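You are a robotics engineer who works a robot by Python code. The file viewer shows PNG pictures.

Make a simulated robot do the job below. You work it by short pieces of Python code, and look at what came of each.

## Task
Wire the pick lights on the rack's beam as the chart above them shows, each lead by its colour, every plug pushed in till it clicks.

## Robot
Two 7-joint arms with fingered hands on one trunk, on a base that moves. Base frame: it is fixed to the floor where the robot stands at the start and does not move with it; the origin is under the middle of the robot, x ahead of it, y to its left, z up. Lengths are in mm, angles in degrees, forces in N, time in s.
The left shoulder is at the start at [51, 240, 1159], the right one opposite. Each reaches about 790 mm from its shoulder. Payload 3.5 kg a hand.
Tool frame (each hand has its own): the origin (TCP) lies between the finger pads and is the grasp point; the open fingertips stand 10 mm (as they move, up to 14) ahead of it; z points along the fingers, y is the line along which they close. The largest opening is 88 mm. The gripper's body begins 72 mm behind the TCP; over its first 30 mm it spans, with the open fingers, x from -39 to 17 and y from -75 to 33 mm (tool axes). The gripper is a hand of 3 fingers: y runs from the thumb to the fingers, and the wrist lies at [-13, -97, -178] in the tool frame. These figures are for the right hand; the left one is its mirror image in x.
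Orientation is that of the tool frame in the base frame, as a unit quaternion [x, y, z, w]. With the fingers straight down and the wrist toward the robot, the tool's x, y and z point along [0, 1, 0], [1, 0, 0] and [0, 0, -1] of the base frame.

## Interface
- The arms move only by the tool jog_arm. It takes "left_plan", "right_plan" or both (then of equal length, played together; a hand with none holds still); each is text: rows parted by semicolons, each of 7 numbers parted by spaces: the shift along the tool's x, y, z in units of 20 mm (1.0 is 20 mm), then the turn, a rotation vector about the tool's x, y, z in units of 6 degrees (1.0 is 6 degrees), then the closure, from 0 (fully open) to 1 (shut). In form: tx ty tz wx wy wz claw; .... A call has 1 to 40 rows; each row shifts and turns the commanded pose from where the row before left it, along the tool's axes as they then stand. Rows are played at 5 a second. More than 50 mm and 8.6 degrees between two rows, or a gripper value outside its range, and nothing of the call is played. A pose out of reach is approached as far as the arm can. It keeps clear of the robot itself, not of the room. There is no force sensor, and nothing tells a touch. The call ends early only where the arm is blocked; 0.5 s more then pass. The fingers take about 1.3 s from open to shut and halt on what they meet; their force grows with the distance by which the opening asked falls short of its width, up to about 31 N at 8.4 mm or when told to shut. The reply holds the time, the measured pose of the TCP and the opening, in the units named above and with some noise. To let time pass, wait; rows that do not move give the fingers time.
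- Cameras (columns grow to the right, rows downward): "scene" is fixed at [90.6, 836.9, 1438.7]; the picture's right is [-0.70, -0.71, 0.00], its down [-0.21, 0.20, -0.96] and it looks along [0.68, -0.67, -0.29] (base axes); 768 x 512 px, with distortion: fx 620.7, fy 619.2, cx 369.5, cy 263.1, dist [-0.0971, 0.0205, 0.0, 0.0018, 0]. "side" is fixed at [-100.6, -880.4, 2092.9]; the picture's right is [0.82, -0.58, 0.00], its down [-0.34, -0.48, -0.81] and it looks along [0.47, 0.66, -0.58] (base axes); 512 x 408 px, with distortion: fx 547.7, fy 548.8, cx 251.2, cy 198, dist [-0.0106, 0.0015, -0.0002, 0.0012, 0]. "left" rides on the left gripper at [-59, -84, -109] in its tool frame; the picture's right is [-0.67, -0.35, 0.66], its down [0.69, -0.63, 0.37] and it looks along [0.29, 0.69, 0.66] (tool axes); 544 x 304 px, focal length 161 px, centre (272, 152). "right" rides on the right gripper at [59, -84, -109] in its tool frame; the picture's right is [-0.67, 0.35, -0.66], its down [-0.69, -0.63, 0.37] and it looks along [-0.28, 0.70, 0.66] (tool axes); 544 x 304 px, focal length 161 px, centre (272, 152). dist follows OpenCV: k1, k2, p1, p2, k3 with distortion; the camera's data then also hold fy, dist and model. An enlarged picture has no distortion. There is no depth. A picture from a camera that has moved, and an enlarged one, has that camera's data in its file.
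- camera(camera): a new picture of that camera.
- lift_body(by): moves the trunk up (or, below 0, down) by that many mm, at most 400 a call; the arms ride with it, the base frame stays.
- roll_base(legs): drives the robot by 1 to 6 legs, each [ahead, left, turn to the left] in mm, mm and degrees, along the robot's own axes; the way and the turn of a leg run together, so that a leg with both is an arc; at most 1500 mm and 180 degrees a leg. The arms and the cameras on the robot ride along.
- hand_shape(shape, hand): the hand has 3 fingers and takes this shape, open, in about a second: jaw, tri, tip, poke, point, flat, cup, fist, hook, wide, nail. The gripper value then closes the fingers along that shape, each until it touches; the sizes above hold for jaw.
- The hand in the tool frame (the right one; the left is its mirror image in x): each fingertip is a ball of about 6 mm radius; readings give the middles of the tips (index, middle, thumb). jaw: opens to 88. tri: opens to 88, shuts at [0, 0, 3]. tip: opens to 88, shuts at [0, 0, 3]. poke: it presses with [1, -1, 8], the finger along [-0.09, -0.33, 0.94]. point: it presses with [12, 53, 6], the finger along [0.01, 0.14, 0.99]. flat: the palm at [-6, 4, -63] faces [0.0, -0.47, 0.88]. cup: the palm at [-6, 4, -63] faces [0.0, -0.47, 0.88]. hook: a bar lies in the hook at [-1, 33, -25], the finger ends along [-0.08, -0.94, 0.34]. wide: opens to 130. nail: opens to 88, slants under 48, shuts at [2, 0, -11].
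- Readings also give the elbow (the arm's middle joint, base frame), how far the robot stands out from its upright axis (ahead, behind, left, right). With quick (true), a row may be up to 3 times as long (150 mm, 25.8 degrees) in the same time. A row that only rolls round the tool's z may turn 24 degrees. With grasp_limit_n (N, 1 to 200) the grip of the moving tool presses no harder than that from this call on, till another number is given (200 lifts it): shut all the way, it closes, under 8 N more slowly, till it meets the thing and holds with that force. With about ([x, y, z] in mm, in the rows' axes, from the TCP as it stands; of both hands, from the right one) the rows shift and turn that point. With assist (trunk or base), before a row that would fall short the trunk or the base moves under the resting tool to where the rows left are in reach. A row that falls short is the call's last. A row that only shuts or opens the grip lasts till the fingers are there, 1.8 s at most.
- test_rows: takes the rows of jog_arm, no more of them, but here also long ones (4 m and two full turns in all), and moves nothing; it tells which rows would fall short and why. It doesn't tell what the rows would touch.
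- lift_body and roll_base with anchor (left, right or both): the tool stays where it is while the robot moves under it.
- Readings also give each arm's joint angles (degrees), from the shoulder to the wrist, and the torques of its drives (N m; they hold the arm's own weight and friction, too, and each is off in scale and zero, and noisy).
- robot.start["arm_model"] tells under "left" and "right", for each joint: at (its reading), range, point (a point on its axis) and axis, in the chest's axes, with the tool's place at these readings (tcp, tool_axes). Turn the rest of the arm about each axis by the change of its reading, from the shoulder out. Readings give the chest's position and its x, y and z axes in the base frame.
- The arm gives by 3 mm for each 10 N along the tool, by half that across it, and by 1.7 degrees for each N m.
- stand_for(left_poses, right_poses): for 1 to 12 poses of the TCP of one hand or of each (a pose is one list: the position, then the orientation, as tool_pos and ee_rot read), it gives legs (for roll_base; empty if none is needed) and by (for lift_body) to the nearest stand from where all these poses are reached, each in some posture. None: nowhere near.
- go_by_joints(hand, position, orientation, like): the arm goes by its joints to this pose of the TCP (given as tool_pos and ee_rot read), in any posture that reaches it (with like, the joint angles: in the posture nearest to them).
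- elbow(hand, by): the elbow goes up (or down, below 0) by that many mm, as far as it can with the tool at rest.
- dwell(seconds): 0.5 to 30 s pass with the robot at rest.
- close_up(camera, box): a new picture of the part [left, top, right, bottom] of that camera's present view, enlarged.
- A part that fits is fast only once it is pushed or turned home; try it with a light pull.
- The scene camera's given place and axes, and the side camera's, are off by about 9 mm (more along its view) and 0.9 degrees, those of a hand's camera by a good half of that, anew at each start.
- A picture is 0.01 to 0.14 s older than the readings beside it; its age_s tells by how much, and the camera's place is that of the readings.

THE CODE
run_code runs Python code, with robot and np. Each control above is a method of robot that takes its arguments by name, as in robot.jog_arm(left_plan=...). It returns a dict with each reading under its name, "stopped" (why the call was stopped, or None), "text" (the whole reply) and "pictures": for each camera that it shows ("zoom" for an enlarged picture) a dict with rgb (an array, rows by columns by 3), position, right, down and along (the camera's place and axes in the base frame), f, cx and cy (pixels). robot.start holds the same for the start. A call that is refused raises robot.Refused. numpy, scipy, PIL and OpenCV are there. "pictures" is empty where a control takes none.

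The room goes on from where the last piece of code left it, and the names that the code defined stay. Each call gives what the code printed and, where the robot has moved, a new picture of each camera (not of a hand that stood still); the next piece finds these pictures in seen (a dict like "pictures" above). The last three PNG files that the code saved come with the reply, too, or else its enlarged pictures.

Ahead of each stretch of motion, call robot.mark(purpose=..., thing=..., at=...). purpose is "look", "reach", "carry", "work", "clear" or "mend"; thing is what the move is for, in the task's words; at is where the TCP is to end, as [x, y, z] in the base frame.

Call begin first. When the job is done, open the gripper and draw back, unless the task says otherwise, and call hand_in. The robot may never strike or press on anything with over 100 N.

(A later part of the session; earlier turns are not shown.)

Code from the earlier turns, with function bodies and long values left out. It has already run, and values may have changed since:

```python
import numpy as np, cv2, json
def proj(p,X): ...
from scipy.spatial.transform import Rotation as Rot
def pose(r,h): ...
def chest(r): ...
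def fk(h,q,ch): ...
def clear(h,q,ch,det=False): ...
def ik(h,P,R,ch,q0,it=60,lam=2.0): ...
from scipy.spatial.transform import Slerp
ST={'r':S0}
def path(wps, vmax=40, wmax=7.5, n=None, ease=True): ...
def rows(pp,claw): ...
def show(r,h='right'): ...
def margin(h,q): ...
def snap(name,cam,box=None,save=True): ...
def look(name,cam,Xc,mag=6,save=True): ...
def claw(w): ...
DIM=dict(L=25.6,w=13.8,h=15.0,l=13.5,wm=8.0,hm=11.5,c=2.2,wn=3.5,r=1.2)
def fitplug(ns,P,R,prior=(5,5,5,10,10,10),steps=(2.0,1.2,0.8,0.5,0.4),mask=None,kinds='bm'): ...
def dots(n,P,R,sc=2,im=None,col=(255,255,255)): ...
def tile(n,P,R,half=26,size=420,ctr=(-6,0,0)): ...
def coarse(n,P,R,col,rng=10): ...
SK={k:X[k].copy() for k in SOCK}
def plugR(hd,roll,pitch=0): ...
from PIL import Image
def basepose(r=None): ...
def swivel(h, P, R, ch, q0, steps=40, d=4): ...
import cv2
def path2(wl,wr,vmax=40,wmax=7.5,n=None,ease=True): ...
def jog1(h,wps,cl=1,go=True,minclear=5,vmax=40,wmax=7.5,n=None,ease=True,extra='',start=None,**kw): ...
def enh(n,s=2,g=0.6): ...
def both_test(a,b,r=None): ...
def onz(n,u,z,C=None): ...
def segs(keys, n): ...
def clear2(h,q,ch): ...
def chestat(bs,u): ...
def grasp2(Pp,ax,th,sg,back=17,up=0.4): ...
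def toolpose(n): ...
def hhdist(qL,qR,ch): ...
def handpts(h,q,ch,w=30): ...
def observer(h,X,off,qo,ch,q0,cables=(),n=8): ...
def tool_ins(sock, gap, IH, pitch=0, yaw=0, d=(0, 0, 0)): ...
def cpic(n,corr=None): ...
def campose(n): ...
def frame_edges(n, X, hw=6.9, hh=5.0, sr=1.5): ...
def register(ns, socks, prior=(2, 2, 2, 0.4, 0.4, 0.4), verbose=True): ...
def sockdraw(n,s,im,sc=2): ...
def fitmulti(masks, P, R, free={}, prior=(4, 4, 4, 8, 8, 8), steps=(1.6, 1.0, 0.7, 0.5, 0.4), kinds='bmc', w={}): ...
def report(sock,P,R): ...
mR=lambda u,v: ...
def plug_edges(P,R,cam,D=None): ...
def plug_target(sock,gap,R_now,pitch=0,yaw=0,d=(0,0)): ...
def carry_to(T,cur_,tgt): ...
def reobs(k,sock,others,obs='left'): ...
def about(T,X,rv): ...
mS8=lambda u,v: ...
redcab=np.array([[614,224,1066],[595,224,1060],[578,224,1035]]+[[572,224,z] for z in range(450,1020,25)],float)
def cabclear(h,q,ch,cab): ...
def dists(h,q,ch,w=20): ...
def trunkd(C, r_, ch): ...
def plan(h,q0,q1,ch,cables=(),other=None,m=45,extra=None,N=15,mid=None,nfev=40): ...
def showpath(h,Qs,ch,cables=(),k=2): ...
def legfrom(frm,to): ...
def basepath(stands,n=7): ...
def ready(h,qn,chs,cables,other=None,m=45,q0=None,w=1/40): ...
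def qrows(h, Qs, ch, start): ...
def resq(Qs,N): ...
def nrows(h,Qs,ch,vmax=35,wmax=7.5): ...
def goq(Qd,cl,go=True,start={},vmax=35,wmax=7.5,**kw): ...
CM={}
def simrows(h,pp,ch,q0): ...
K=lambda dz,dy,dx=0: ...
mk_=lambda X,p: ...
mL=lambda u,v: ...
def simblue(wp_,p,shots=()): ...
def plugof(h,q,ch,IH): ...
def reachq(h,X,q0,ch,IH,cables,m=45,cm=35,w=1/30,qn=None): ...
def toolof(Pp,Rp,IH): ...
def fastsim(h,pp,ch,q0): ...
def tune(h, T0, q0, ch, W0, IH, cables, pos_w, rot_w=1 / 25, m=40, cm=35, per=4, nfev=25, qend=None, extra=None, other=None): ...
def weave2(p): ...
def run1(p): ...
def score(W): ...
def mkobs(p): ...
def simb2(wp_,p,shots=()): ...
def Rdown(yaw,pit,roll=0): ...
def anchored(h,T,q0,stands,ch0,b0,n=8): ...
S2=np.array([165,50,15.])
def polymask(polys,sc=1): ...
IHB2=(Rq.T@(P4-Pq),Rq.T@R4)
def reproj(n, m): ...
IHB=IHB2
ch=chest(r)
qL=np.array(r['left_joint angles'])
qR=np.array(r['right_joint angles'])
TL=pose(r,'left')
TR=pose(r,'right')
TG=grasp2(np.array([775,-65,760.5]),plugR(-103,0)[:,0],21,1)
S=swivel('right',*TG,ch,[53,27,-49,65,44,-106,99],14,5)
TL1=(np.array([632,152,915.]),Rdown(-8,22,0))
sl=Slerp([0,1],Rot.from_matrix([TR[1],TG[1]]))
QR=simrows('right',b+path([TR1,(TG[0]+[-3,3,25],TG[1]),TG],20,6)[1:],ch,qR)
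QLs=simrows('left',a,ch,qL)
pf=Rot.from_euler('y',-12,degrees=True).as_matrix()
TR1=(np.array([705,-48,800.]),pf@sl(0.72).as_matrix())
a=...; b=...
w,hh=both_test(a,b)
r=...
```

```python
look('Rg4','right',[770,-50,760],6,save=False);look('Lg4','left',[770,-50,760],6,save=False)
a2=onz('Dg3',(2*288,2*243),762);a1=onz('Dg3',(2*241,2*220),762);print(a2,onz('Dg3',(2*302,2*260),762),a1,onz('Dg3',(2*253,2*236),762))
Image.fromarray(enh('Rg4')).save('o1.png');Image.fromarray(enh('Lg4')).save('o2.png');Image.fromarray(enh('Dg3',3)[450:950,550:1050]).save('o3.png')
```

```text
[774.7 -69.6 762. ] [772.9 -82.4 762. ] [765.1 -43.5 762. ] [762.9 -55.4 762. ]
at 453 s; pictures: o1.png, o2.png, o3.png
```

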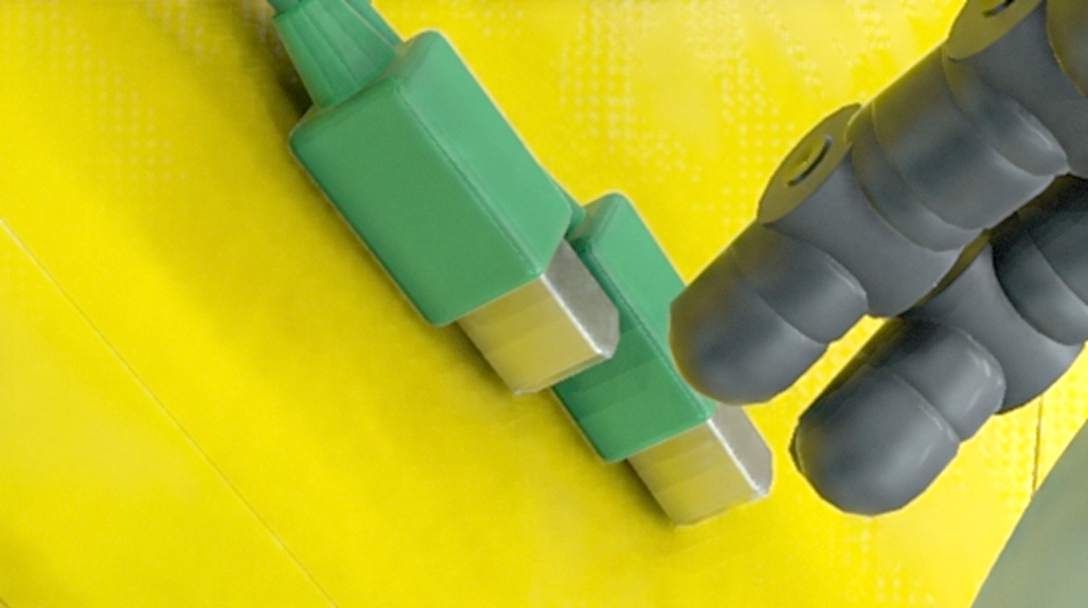

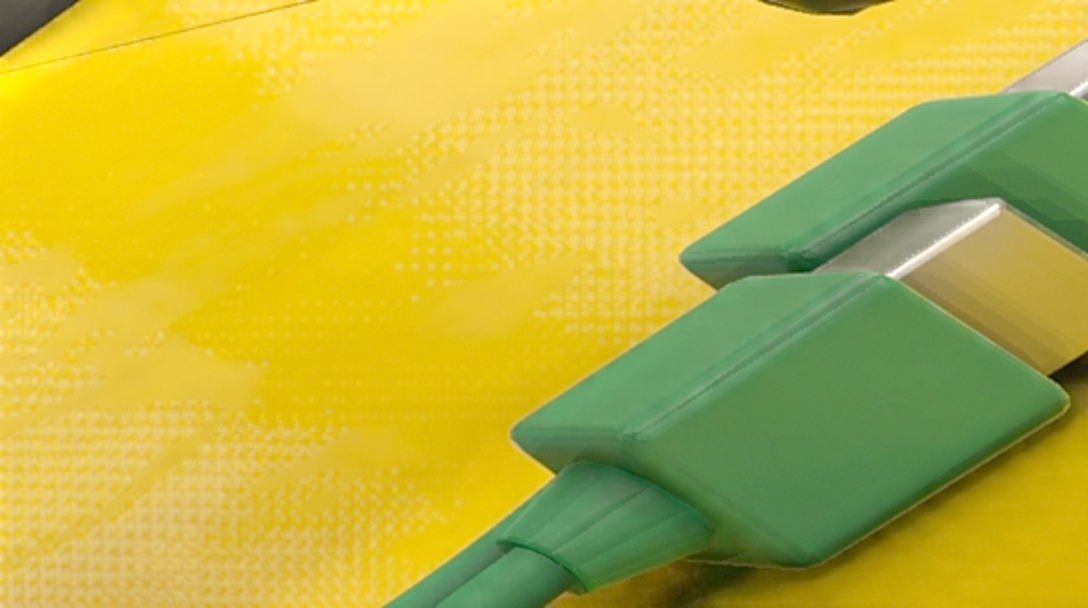

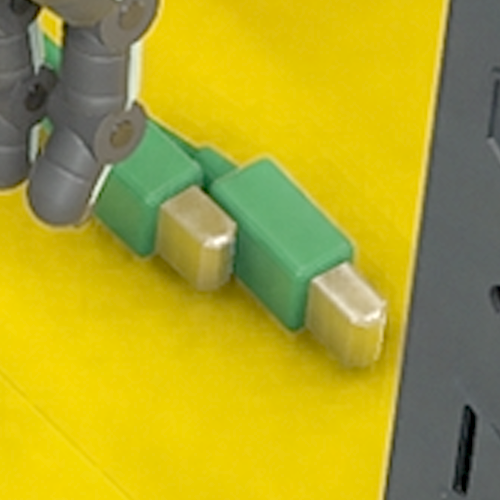

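```python
hdg=-99
fing=[(665,290),(760,215),(770,170),(860,95),(960,0),(1088,0),(1088,608),(970,608),(870,525),(790,470),(790,410),(720,410),(670,370)]
G1poly=[(280,10),(350,0),(440,25),(575,205),(570,245),(625,310),(620,360),(520,402),(455,330),(435,332),(283,145)]
m1=polymask([fing],2);m2=polymask([fing,G1poly],2)
Pc=coarse('Rg4',np.array([765.1,-43.5,760.5]),plugR(hdg,0)) if False else None
def start_on(n,uv,R,loc):
    # plug point loc (plug frame) is seen at uv (2x pixels); plug lies on the shelf
    X=onz(n,uv,760.5+(R@loc)[2]);return X-R@loc
R0=plugR(hdg,0);s1=start_on('Rg4',(437,325),R0,np.array([-.4,-6.5,-7.1]));s2=start_on('Rg4',(610,461),R0,np.array([-.4,-6.5,-7.1]));print(s1,s2)
PG1,RG1,info,_=fitplug(['Rg4'],s1,R0,prior=(3,3,.5,3,3,8),mask=lambda X,p:m1(*proj(p,X)),kinds='bmc');print(PG1,Rot.from_matrix(RG1).as_euler('ZYX',degrees=True),info)
PG2,RG2,info,_=fitplug(['Rg4'],s2,R0,prior=(3,3,.5,3,3,8),mask=lambda X,p:m2(*proj(p,X)),kinds='bmc');print(PG2,Rot.from_matrix(RG2).as_euler('ZYX',degrees=True),info)
im=dots('Rg4',PG1,RG1);im=dots('Rg4',PG2,RG2,im=im,col=(255,0,0));Image.fromarray(im).save('o1.png')
im=dots('Dg3',PG1,RG1,3);im=dots('Dg3',PG2,RG2,3,im=im,col=(255,0,0));Image.fromarray(im[450:950,550:1050]).save('o2.png')
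print('G1 front, nose in G2 frame',RG2.T@(PG1-PG2),RG2.T@(PG1+RG1[:,0]*13.5-PG2))
```

```text
[767.36 -44.71 760.5 ] [777.76 -72.81 760.5 ]
[765.41 -42.86 761.34] [-88.4   0.8  -1.7] {'Rg4': (109, 0.06)}
[776.58 -71.71 760.64] [-92.73   0.64   2.53] {'Rg4': (78, 0.06)}
G1 front, nose in G2 frame [-28.28 -12.5    0.94] [-14.82 -11.48   0.85]
at 453 s; pictures: o1.png, o2.png
```

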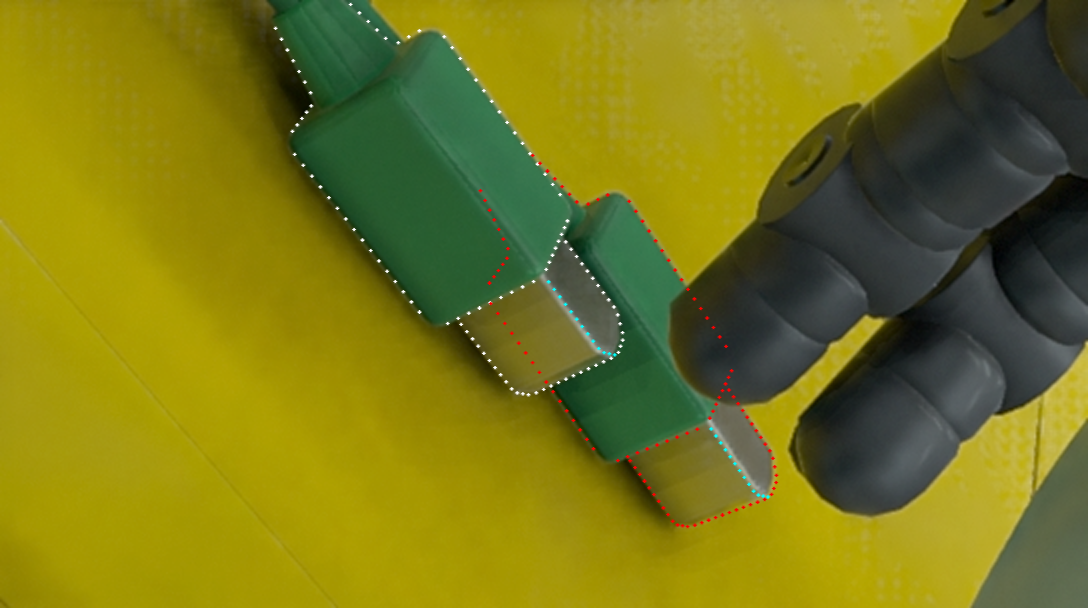

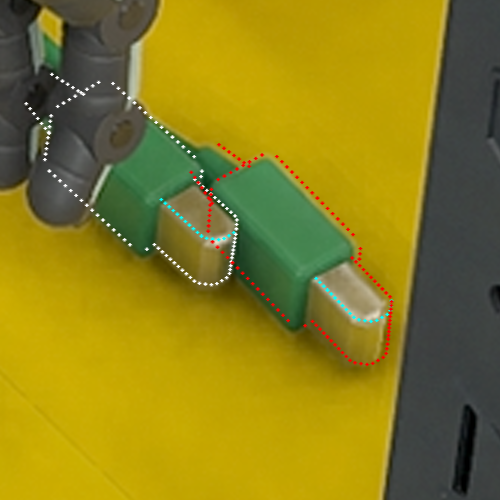

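```python
axG=plugR(-92.7,0)[:,0];TG=grasp2(np.array([PG2[0],PG2[1],760.5]),axG,21,1,up=0.2);yv=TG[1][:,1];print(TG[0],yv,ST['r']['right_fingertips'])
K=lambda dz,dy,dx=0:(TG[0]+dy*yv+axG*dx+[0,0,dz],TG[1])
Tn=toolpose('Rg4');print(Tn[0]-CM['right'][0])
sl=Slerp([0,1],Rot.from_matrix([Tn[1],TG[1]]))
r=jog1('right',[(np.array([752,-58,792.]),sl(.55).as_matrix()),K(19,5.5,12)],cl=claw(28),vmax=18,wmax=5,minclear=25,start=Tn)
if r:
    CM['right']=K(19,5.5,12);look('Rg5','right',PG2+[0,12,0],5);look('Dg5','side',PG2,6)
```

```text
[777.43 -53.65 763.5 ] [ 1.   -0.05  0.  ] [[4.5, 19.7, 2.8], [-8.4, 19.9, 3.2], [0.1, -20.1, 1.6]]
[-1.02 -0.05 -0.48]
7 rows; room (41, 12, 'lights', 5) margin 32 q [ 33.   9.  -7.  82.   8. -99.  55.]
t 455.1 stopped None | right [782.8 -65.8 783.5] open 28.8 q [34.0, 12.8, -11.9, 82.7, 13.7, -102.3, 59.9] elbow [450.0, -161.5, 910.4] clear (40, 12, 'lights')
   err [0.44 0.1  1.  ] [-0.1   0.25  0.02] [[4.5, 19.7, 2.8], [-8.4, 19.9, 3.2], [0.1, -20.1, 1.6]]
at 455 s; pictures: scene, right, side, Rg5.png, Dg5.png
```

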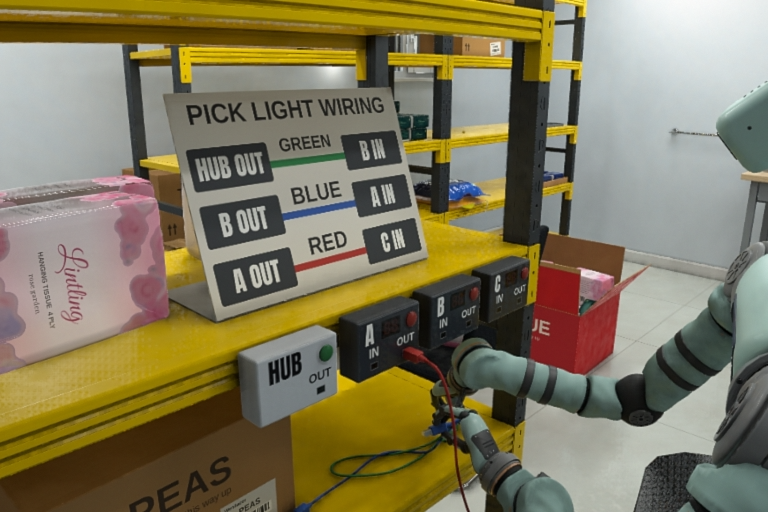

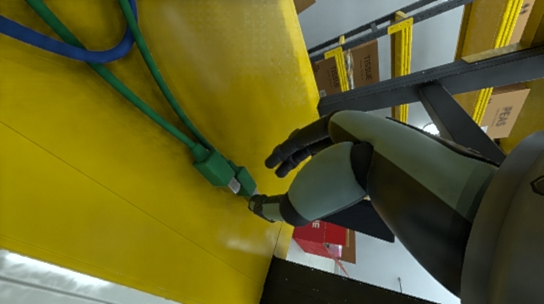

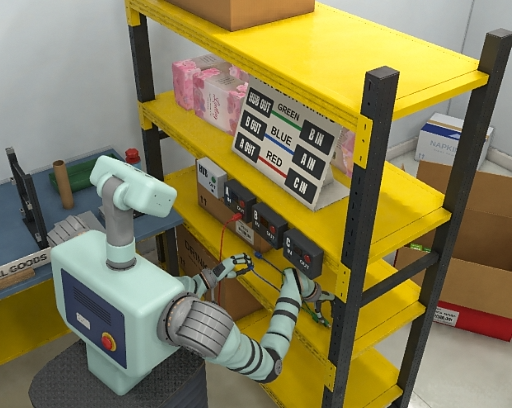

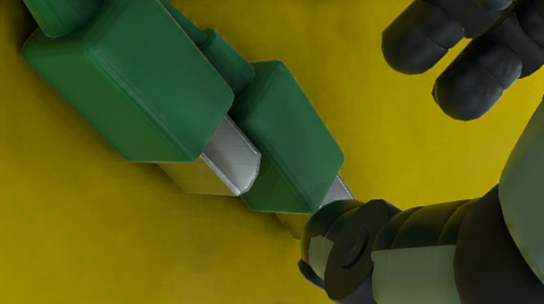

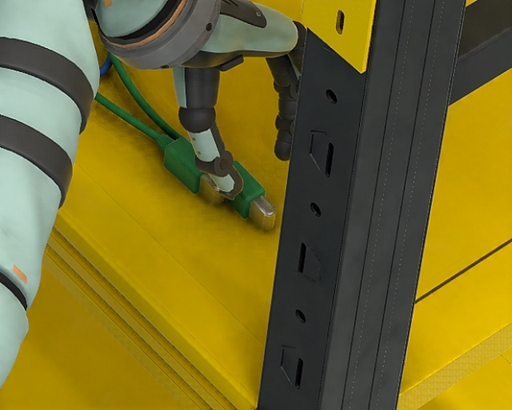

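```python
thumb=[(296,262),(305,215),(330,197),(385,195),(500,180),(544,100),(544,304),(320,304)];g1=[(20,45),(40,0),(155,0),(238,90),(232,112),(265,155),(258,185),(240,200),(185,197),(158,166),(128,165)]
m2=polymask([thumb,g1]);m1=polymask([thumb])
PG2b,RG2b,info,_=fitplug(['Rg5'],PG2,RG2,prior=(2,2,.4,2,2,3),mask=lambda X,p:m2(*proj(p,X)),kinds='bmck');print(PG2b,Rot.from_matrix(RG2b).as_euler('ZYX',degrees=True),info)
PG1b,RG1b,info,_=fitplug(['Rg5'],PG1,RG1,prior=(2,2,.4,2,2,3),mask=lambda X,p:m1(*proj(p,X)),kinds='bmc');print(PG1b,Rot.from_matrix(RG1b).as_euler('ZYX',degrees=True),info)
im=dots('Rg5',PG1b,RG1b);im=dots('Rg5',PG2b,RG2b,im=im,col=(255,0,0));Image.fromarray(im).save('o1.png')
Pq,Rq=toolpose('Rg5');print(Pq,'thumb in G2 frame',RG2b.T@(Pq+Rq@[0.1,-20.1,1.6]-PG2b),'G1 nose',RG2b.T@(PG1b+RG1b[:,0]*13.5-PG2b))
```

```text
[777.17 -69.98 760.38] [-92.11   1.65   0.03] {'Rg5': (59, 0.05)}
[767.03 -41.98 760.41] [-89.05   1.08   0.62] {'Rg5': (95, 0.04)}
[783.66 -66.01 781.41] thumb in G2 frame [ -4.51 -13.75  19.44] G1 nose [-14.12 -10.44  -0.63]
at 455 s; pictures: o1.png
```

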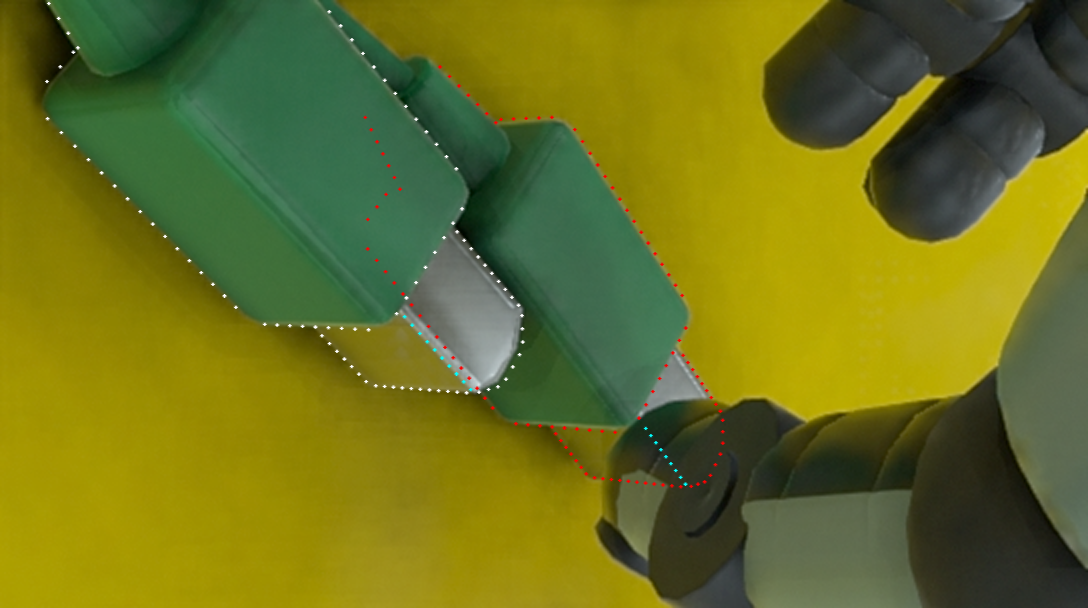

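```python
def avgpose(h,n=6):
    Ps=[];Rs=[]
    for i in range(n):
        snap('_a',h,save=False);P,R=toolpose('_a');Ps.append(P);Rs.append(R)
    print(h,np.array(Ps).round(1).tolist());return np.mean(Ps,0),Rot.from_matrix(Rs).mean().as_matrix()
TRa=avgpose('right');TLa=avgpose('left',3);print(ST['r']['right_tool_pos'],ST['r']['left_tool_pos'],CM['right'][0])
rr=robot.camera(camera='right');print(rr.keys());print(rr['text'][:600])
```

```text
right [[783.7, -66.0, 781.4], [783.7, -66.0, 781.4], [783.7, -66.0, 781.4], [783.7, -66.0, 781.4], [783.7, -66.0, 781.4], [783.7, -66.0, 781.4]]
left [[631.0, 153.9, 916.3], [631.0, 153.9, 916.3], [631.0, 153.9, 916.3]]
[782.8, -65.8, 783.5] [631.6, 154.3, 916.7] [782.36 -65.9  782.5 ]
dict_keys(['stopped', 'text', 'taken', 'pictures'])
taken
at 455 s; pictures: none, as the robot has not moved
```

```python
C0=CM['right'];D=lambda dz,dy,dx:(C0[0]+dy*yv+axG*dx+[0,0,dz],C0[1])
pp,cl=segs([(C0,0),(D(-16,-0.5,0.5),0),(D(-19.3,-0.5,-2),0),(D(-19.5,-0.5,-12.5),0)],[2,1,2])
r=robot.jog_arm(right_plan=rows(pp,claw(28)));show(r,'right');CM['right']=pp[-1];print(r['right_fingertips'])
look('Rg6','right',PG2+[0,12,0],5);look('Dg6','side',PG2,6);print(toolpose('Rg6')[0])
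```

```text
t 456.6 stopped None | right [781.7 -53.1 765.1] open 28.9 q [34.7, 11.8, -14.0, 78.1, 10.9, -98.6, 61.5] elbow [451.0, -158.0, 908.2] clear (47, 19, 'shelf')
[[4.5, 19.7, 2.8], [-8.4, 19.9, 3.2], [0.1, -20.1, 1.6]]
[782.11 -54.   761.99]
at 457 s; pictures: scene, right, side, Rg6.png, Dg6.png
```

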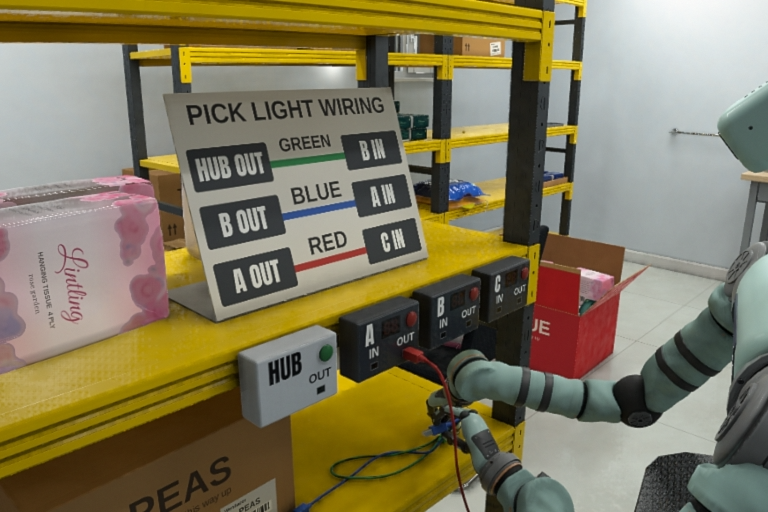

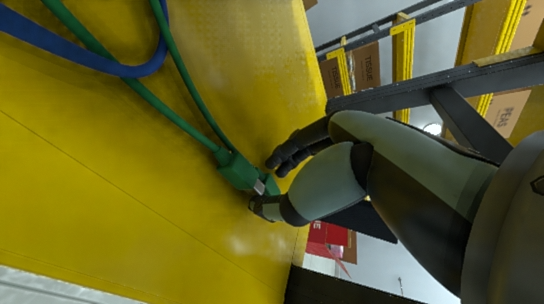

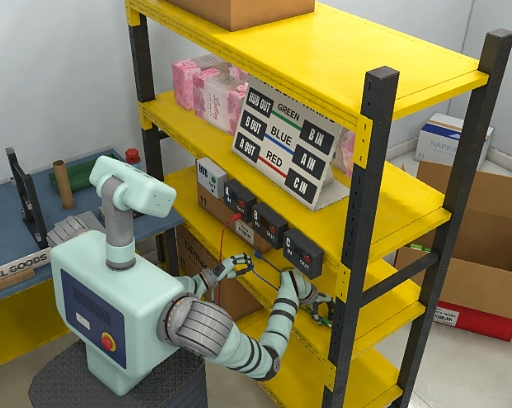

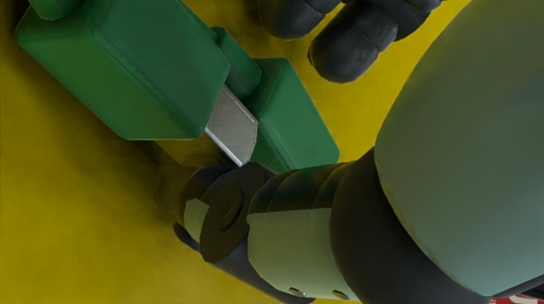

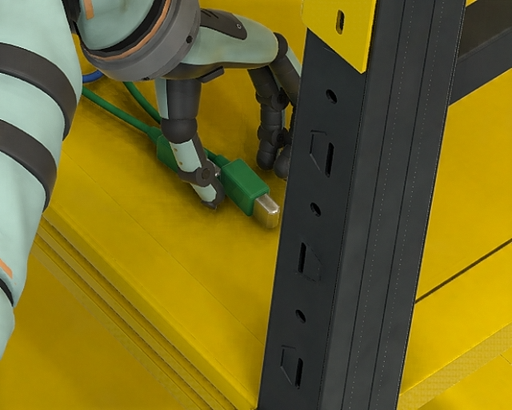

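```python
thumb=[(170,228),(180,185),(205,163),(240,160),(275,168),(345,160),(372,145),(400,80),(470,0),(544,0),(544,304),(250,304)];g1=[(12,35),(35,0),(180,0),(233,60),(228,85),(262,120),(255,165),(185,170),(158,143),(125,143)]
m2=polymask([thumb,g1]);m1=polymask([thumb])
PG2c,RG2c,info,_=fitplug(['Rg6','Dg6'][:1],PG2b+[1,0,0],RG2b,prior=(2,2,.6,2,2,3),mask=lambda X,p:m2(*proj(p,X)),kinds='bmck',steps=(3,2,1.2,.8,.5,.4));print(PG2c,Rot.from_matrix(RG2c).as_euler('ZYX',degrees=True),info)
PG1c,RG1c,info,_=fitplug(['Rg6'],PG1b+[0,8,0],RG1b,prior=(4,4,.6,2,2,5),mask=lambda X,p:m1(*proj(p,X)),kinds='bmc',steps=(4,3,2,1.2,.8,.5,.4));print(PG1c,Rot.from_matrix(RG1c).as_euler('ZYX',degrees=True),info)
im=dots('Rg6',PG1c,RG1c);im=dots('Rg6',PG2c,RG2c,im=im,col=(255,0,0));Image.fromarray(im).save('o1.png')
Pq,Rq=toolpose('Rg6');print(Pq,'thumb in G2 frame',RG2c.T@(Pq+Rq@[0.1,-20.1,1.6]-PG2c),'G1 nose',RG2c.T@(PG1c+RG1c[:,0]*13.5-PG2c))
im=dots('Dg6',PG2c,RG2c,4);p=cpic('Dg6')
for t in ST['r']['right_fingertips']:
    u=proj(p,Pq+Rq@t)*4+1.5;cv2.circle(im,(int(u[0]),int(u[1])),int(6*4*p['f']/np.linalg.norm(Pq-p['position'])),(255,0,0),1)
Image.fromarray(im[500:1000,600:1250]).save('o2.png')
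```

```text
[777.3  -70.21 760.19] [-92.65   0.86   0.21] {'Rg6': (27, 0.01)}
[767.76 -35.1  760.33] [-84.67  -0.64  -0.49] {'Rg6': (76, 0.03)}
[782.11 -54.   761.99] thumb in G2 frame [-16.01 -16.04   0.11] G1 nose [-21.26  -9.28   0.  ]
at 457 s; pictures: o1.png, o2.png
```

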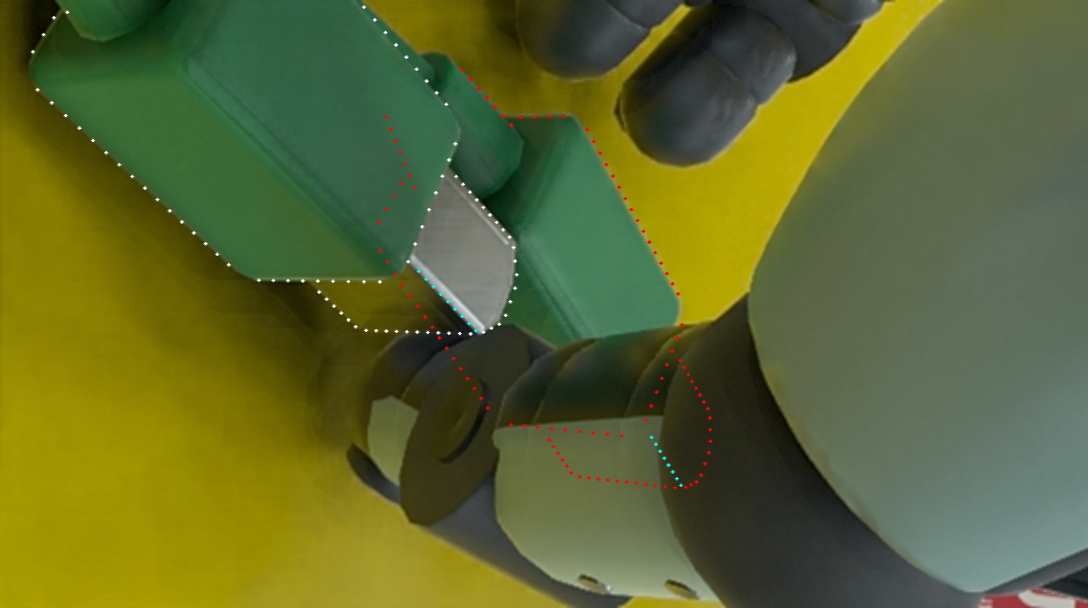

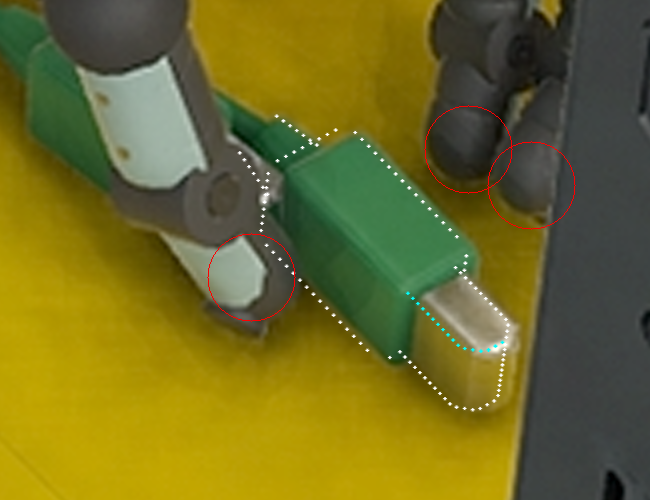

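```python
C0=CM['right'];D=lambda dz,dy,dx:(C0[0]+dy*yv+axG*dx+[0,0,dz],C0[1])
pp=[C0,D(0,2.0,-4.0),D(0,2.0,-4.0),D(0,0,-0.7),D(0,-2,-0.7)]
r=robot.jog_arm(right_plan=rows(pp,[claw(28)]*3+[claw(22)])+'; 0 0 0 0 0 0 1; 0 0 0 0 0 0 1; 0 0 0 0 0 0 1',grasp_limit_n=14);show(r,'right');CM['right']=pp[-1];print(r['right_fingertips'],r['left_opening'],r['left_fingertips'])
look('Rg7','right',pose(r,'right')[0],5);look('Dg7','side',PG2,6);print(toolpose('Rg7')[0])
```

```text
t 458.8 stopped None | right [781.  -51.7 763.1] open 16.0 q [34.4, 11.6, -13.9, 78.6, 10.9, -98.9, 61.5] elbow [450.7, -159.3, 908.9] clear (46, 19, 'shelf')
[[4.7, 12.2, 2.3], [-8.4, 12.9, 3.2], [0.3, -9.1, 2.1]] 12.2 [[-5.4, 12.4, 2.9], [9.2, 12.3, 2.9], [-0.7, -10.0, 1.2]]
[781.06 -52.17 762.68]
at 459 s; pictures: scene, right, side, Rg7.png, Dg7.png
```

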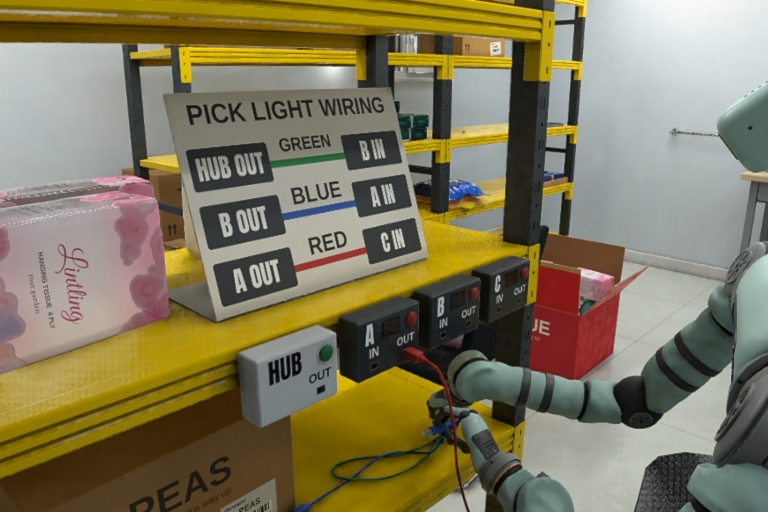

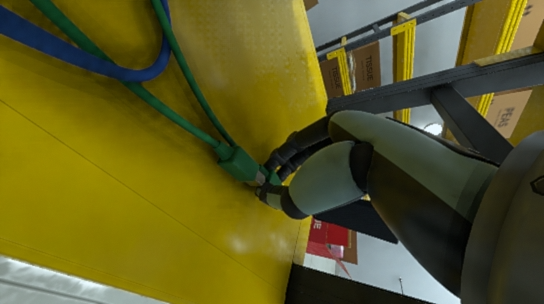

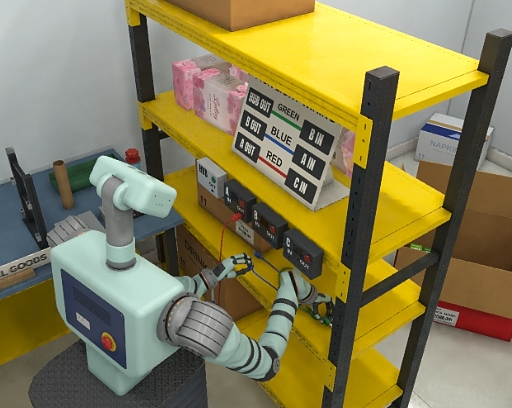

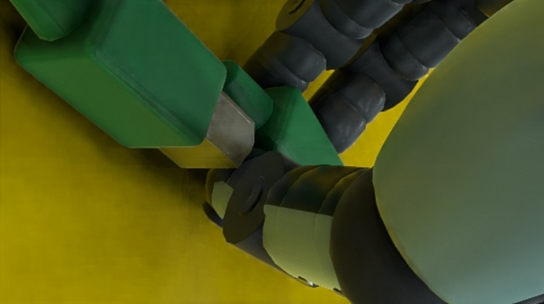

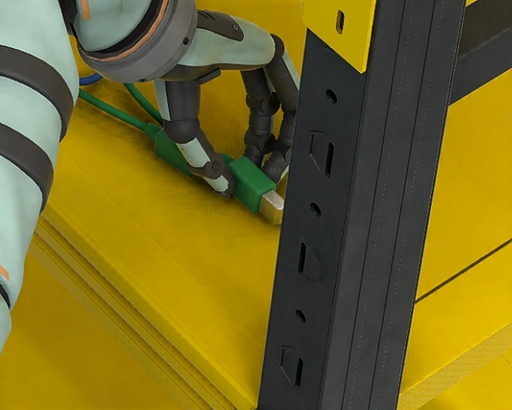

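```python
thumb=[(200,205),(208,170),(250,152),(285,152),(300,165),(372,165),(400,80),(470,0),(544,0),(544,304),(250,304)];g1=[(12,50),(35,0),(180,0),(230,65),(226,92),(260,125),(252,165),(185,170),(158,150),(125,150)]
m2=polymask([thumb,g1]);Pq,Rq=toolpose('Rg7');mD=polymask([[(170,120),(215,150),(238,170),(238,200),(215,200),(165,160)],[(283,0),(512,0),(512,410),(255,410)]])
(P4,R4),per,info,x=fitmulti({'Rg7':m2,'Dg7':mD},Pq+Rq@np.array([-16.5,1.5,9.3]),plugR(-92.7,0),free={'Dg7':2},prior=(2,2,1,4,4,4),kinds='bmck')
IHG=(Rq.T@(P4-Pq),Rq.T@R4);print(P4,info,x,'in tool',IHG[0],IHG[1][:,0],IHG[1][:,2])
Image.fromarray(np.hstack([tile('Rg7',*per['Rg7'],30,600),tile('Dg7',*per['Dg7'],35,600)])).save('o1.png')
IHGn=(IHG[0],Rot.from_euler('y',-5,degrees=True).as_matrix()@IHG[1]);print(IHGn[1][:,0])
def insT(sock,gap,IH,s):
    Rp=plugR(0.24,90*s);return toolof(SK[sock]-plugR(0.24,0)[:,0]*gap-Rp[:,0]*DIM['l'],Rp,IH)
TB_=insT('Bin',-10,IHGn,1);TA_=insT('Ain',-10,IHB,-1);TH_=insT('hub',-10,IHB,-1);print(TB_,TA_)
def best(h,T,c,q0):
    S=swivel(h,*T,c,q0,10,6)
    if not S:return None
    sc=lambda q:min(margin(h,q),clear2(h,q,c)-10,q[5]*1.2,q[1]+10,q[3]-15,trunkd(*dists(h,q,c)[:2],c).min()-50)
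    q=max(S,key=sc);return round(sc(q)),q.round().astype(int).tolist()
for u in (240,330):
  for bs in ((100,150,0),(100,210,0),(130,210,0),(70,210,0),(100,150,10),(130,100,15),(100,270,0)):
    c=chestat(bs,u);print(u,bs,'A',best('left',TA_,c,[31,40,-22,91,-10,51,43]),'B',best('right',TB_,c,[31,40,-22,91,-10,51,43]))
```

```text
[783.26 -70.88 760.59] {'Rg7': (26, 0.06), 'Dg7': (50, 0.02)} [-0.16  1.61  0.66 -3.84 -0.05  2.42 -0.92 -0.84 -0.75] in tool [-16.59   3.11   8.62] [-0.93  0.04  0.36] [-0.36  0.07 -0.93]
[-0.96  0.04  0.28]
(array([ 628.85,  134.09, 1063.62]), array([[-0.96,  0.04,  0.27],
       [ 0.27, -0.07,  0.96],
       [ 0.06,  1.  ,  0.05]])) (array([ 627.94,  295.14, 1063.45]), array([[ 0.96, -0.04,  0.28],
       [ 0.29,  0.05, -0.96],
       [ 0.02,  1.  ,  0.06]]))
240 (100, 150, 0) A (8, [44, 51, -46, 81, 6, 76, 26]) B (10, [40, 28, -32, 83, -12, 54, 43])
240 (100, 210, 0) A (8, [38, 35, -29, 82, -15, 64, 41]) B (10, [38, 34, -30, 84, -12, 59, 45])
240 (130, 210, 0) A (8, [33, 36, -28, 90, -14, 60, 42]) B (10, [33, 36, -29, 92, -11, 55, 45])
240 (70, 210, 0) A (8, [43, 33, -30, 73, -16, 68, 41]) B (10, [52, 43, -53, 75, 13, 70, 26])
240 (100, 150, 10) A (8, [49, 30, -35, 67, -19, 77, 42]) B (10, [29, 36, -23, 94, -9, 49, 42])
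240 (130, 100, 15) A (8, [49, 32, -37, 66, -20, 83, 44]) B (10, [33, 50, -43, 104, 30, 50, 5])
240 (100, 270, 0) A (8, [41, 28, -32, 82, -15, 58, 40]) B (10, [35, 41, -27, 82, -12, 67, 47])
330 (100, 150, 0) A (8, [37, 31, -33, 55, -25, 94, 29]) B (10, [45, 26, -54, 59, 0, 79, 20])
330 (100, 210, 0) A (8, [38, 26, -34, 57, -24, 86, 29]) B (10, [37, 26, -35, 59, -21, 81, 33])
330 (130, 210, 0) A (8, [32, 29, -33, 68, -22, 80, 30]) B (10, [31, 28, -34, 70, -19, 76, 34])
330 (70, 210, 0) A (8, [45, 23, -35, 43, -26, 94, 26]) B (10, [44, 23, -36, 46, -23, 89, 31])
330 (100, 150, 10) A (8, [52, 18, -41, 31, -31, 108, 24]) B (10, [27, 28, -28, 72, -17, 70, 32])
330 (130, 100, 15) A (8, [53, 19, -43, 30, -34, 114, 24]) B (10, [30, 41, -49, 84, 15, 67, 6])
330 (100, 270, 0) A (8, [40, 20, -36, 57, -23, 80, 27]) B (10, [36, 31, -33, 58, -22, 88, 34])
at 459 s; pictures: o1.png
```

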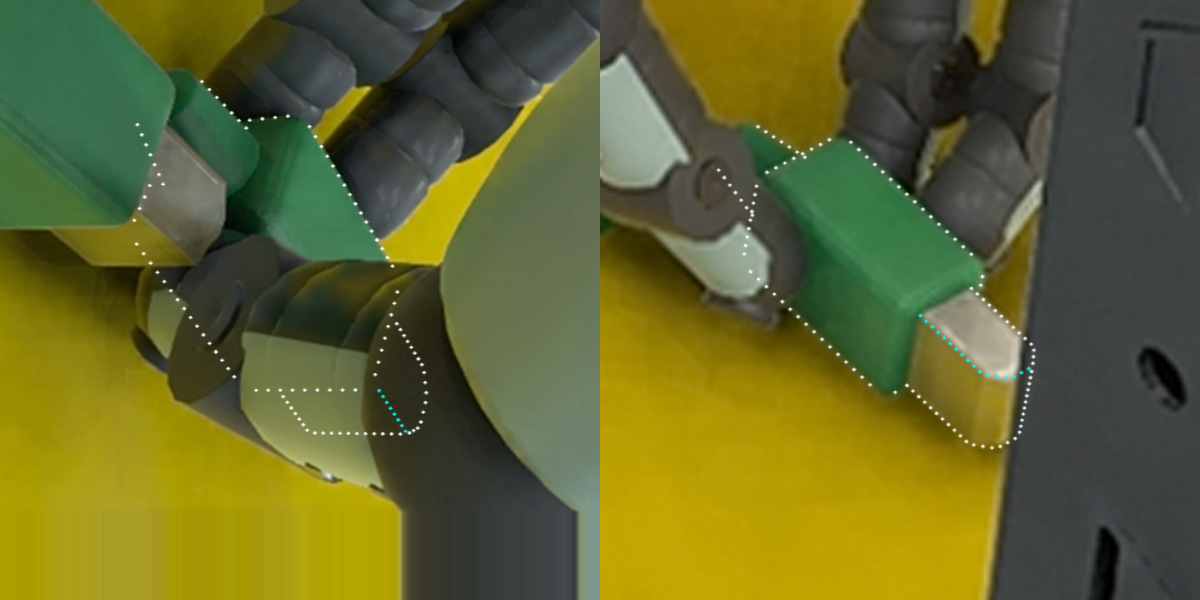

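```python
S3=np.array([100,210,0.]);c3=chestat(S3,240);qA=ik('left',*TA_,c3,[38,35,-29,82,-15,64,41])[0];qB=ik('right',*TB_,c3,[38,34,-30,84,-12,59,45])[0]
def hang(s): return redcab+[0,SK[s][1]-SK['Aout'][1],0]
print('right watches A IN');o1=observer('right',SK['Ain']-[10,0,0],np.array([-105,-35,-100]),qA,c3,np.array([33,16,-64,65,39,99,-97.]),[redcab],n=5)
print(' family A');o1a=observer('right',SK['Ain']-[10,0,0],np.array([-105,-35,-100]),qA,c3,np.array([30,20,-40,90,30,-60,30.]),[redcab],n=5)
print('left watches B IN, red+blue');o2=observer('left',SK['Bin']-[10,0,0],np.array([-125,35,-100]),qB,c3,np.array([33,16,-64,65,39,99,-97.]),[redcab,hang('Ain')],n=5)
print('left watches B IN, red');o3=observer('left',SK['Bin']-[10,0,0],np.array([-105,35,-100]),qB,c3,np.array([33,16,-64,65,39,99,-97.]),[redcab],n=5)
```

```text
right watches A IN
0.1 [ 40.  15. -56.  89.  29. 104. -99.] cam [-109.  -34.  -99.] px [ 76. 143.] tcp [ 584.  172. 1081.] z [ 0.88 -0.12  0.47] (80, 20, 'lights')
0.1 [ 40.  15. -56.  89.  29. 104. -99.] cam [-109.  -34.  -99.] px [ 76. 143.] tcp [ 584.  172. 1081.] z [ 0.88 -0.12  0.47] (80, 20, 'lights')
0.1 [  42.   15.  -60.   90.   40.  118. -107.] cam [-109.  -35. -103.] px [64. 68.] tcp [ 604.  147. 1041.] z [ 0.95 -0.22  0.22] (80, 19, 'lights')
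0.1 [  41.   15.  -60.   91.   41.  118. -110.] cam [-109.  -35. -101.] px [64. 61.] tcp [ 604.  146. 1042.] z [ 0.95 -0.24  0.19] (81, 19, 'lights')
 family A
2.1 [ 84.  24. -96. 109. -37. -68.  21.] cam [-131.  -38.  -84.] px [ 64. 255.] tcp [ 536.  369. 1068.] z [0.76 0.33 0.57] (127, 20, 'lights')
2.8 [ 33.  15. -48.  97. -51. -72. 150.] cam [-121.  -48.  -93.] px [128.  43.] tcp [660. 189. 966.] z [ 0.9   0.38 -0.22] (40, 19, 'lights')
3.1 [ 34.  14. -55.  98. -51. -95. 150.] cam [-134.  -36. -105.] px [121.  44.] tcp [628. 167. 976.] z [ 0.98  0.1  -0.17] (61, 19, 'lights')
11.4 [ 24.  13. -49. 110. -27. -70. 152.] cam [-178.  -51.  -74.] px [132.  41.] tcp [592. 233. 918.] z [ 0.68  0.66 -0.32] (112, 19, 'lights')
left watches B IN, red+blue
0.1 [ 45.  22. -62.  93.  21.  97. -97.] cam [-125.   35. -100.] px [480. 241.] tcp [ 541.  217. 1107.] z [ 0.73 -0.1   0.67] (106, 20, 'lights')
0.2 [  39.   18.  -59.   97.   26.   94. -118.] cam [-125.   35. -101.] px [480. 152.] tcp [ 543.  229. 1101.] z [0.8  0.17 0.57] (111, 5, 'bench')
0.2 [  38.   15.  -58.   96.   30.  101. -121.] cam [-125.   36. -100.] px [480. 108.] tcp [ 555.  253. 1087.] z [0.85 0.29 0.44] (108, 20, 'lights')
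9.5 [  33.   19.  -57.  109.   67.   89. -120.] cam [-158.   43. -115.] px [361.  76.] tcp [ 593.  256. 1020.] z [ 0.99  0.11 -0.12] (85, 19, 'lights')
left watches B IN, red
0.1 [  47.   22.  -62.   90.   20.   94. -101.] cam [-105.   35. -100.] px [469. 222.] tcp [ 549.  206. 1112.] z [ 0.7  -0.09  0.71] (96, 20, 'lights')
0.1 [  47.   22.  -62.   90.   20.   94. -101.] cam [-105.   35. -100.] px [469. 222.] tcp [ 549.  206. 1112.] z [ 0.7  -0.09  0.71] (96, 20, 'lights')
0.2 [  38.   15.  -56.   92.   30.  106. -111.] cam [-112.   38. -102.] px [480.  97.] tcp [ 577.  265. 1074.] z [0.88 0.26 0.4 ] (90, 20, 'lights')
8.0 [  40.   19.  -41.  118.  124.   22. -154.] cam [-146.   54.  -37.] px [388. 227.] tcp [ 585.  147. 1140.] z [ 0.94 -0.34  0.09] (87, 20, 'lights')
at 459 s; pictures: none, as the robot has not moved
```

```python
look('Sg8','scene',[790,170,760],4,save=False);snap('Lg8','left',save=False);look('Dg8','side',[780,100,790],4,save=False)
Image.fromarray(enh('Sg8',1.6)).save('o1.png');Image.fromarray(enh('Lg8',2.4)).save('o2.png');Image.fromarray(enh('Dg8',2)).save('o3.png')
```

```text
at 459 s; pictures: o1.png, o2.png, o3.png
```

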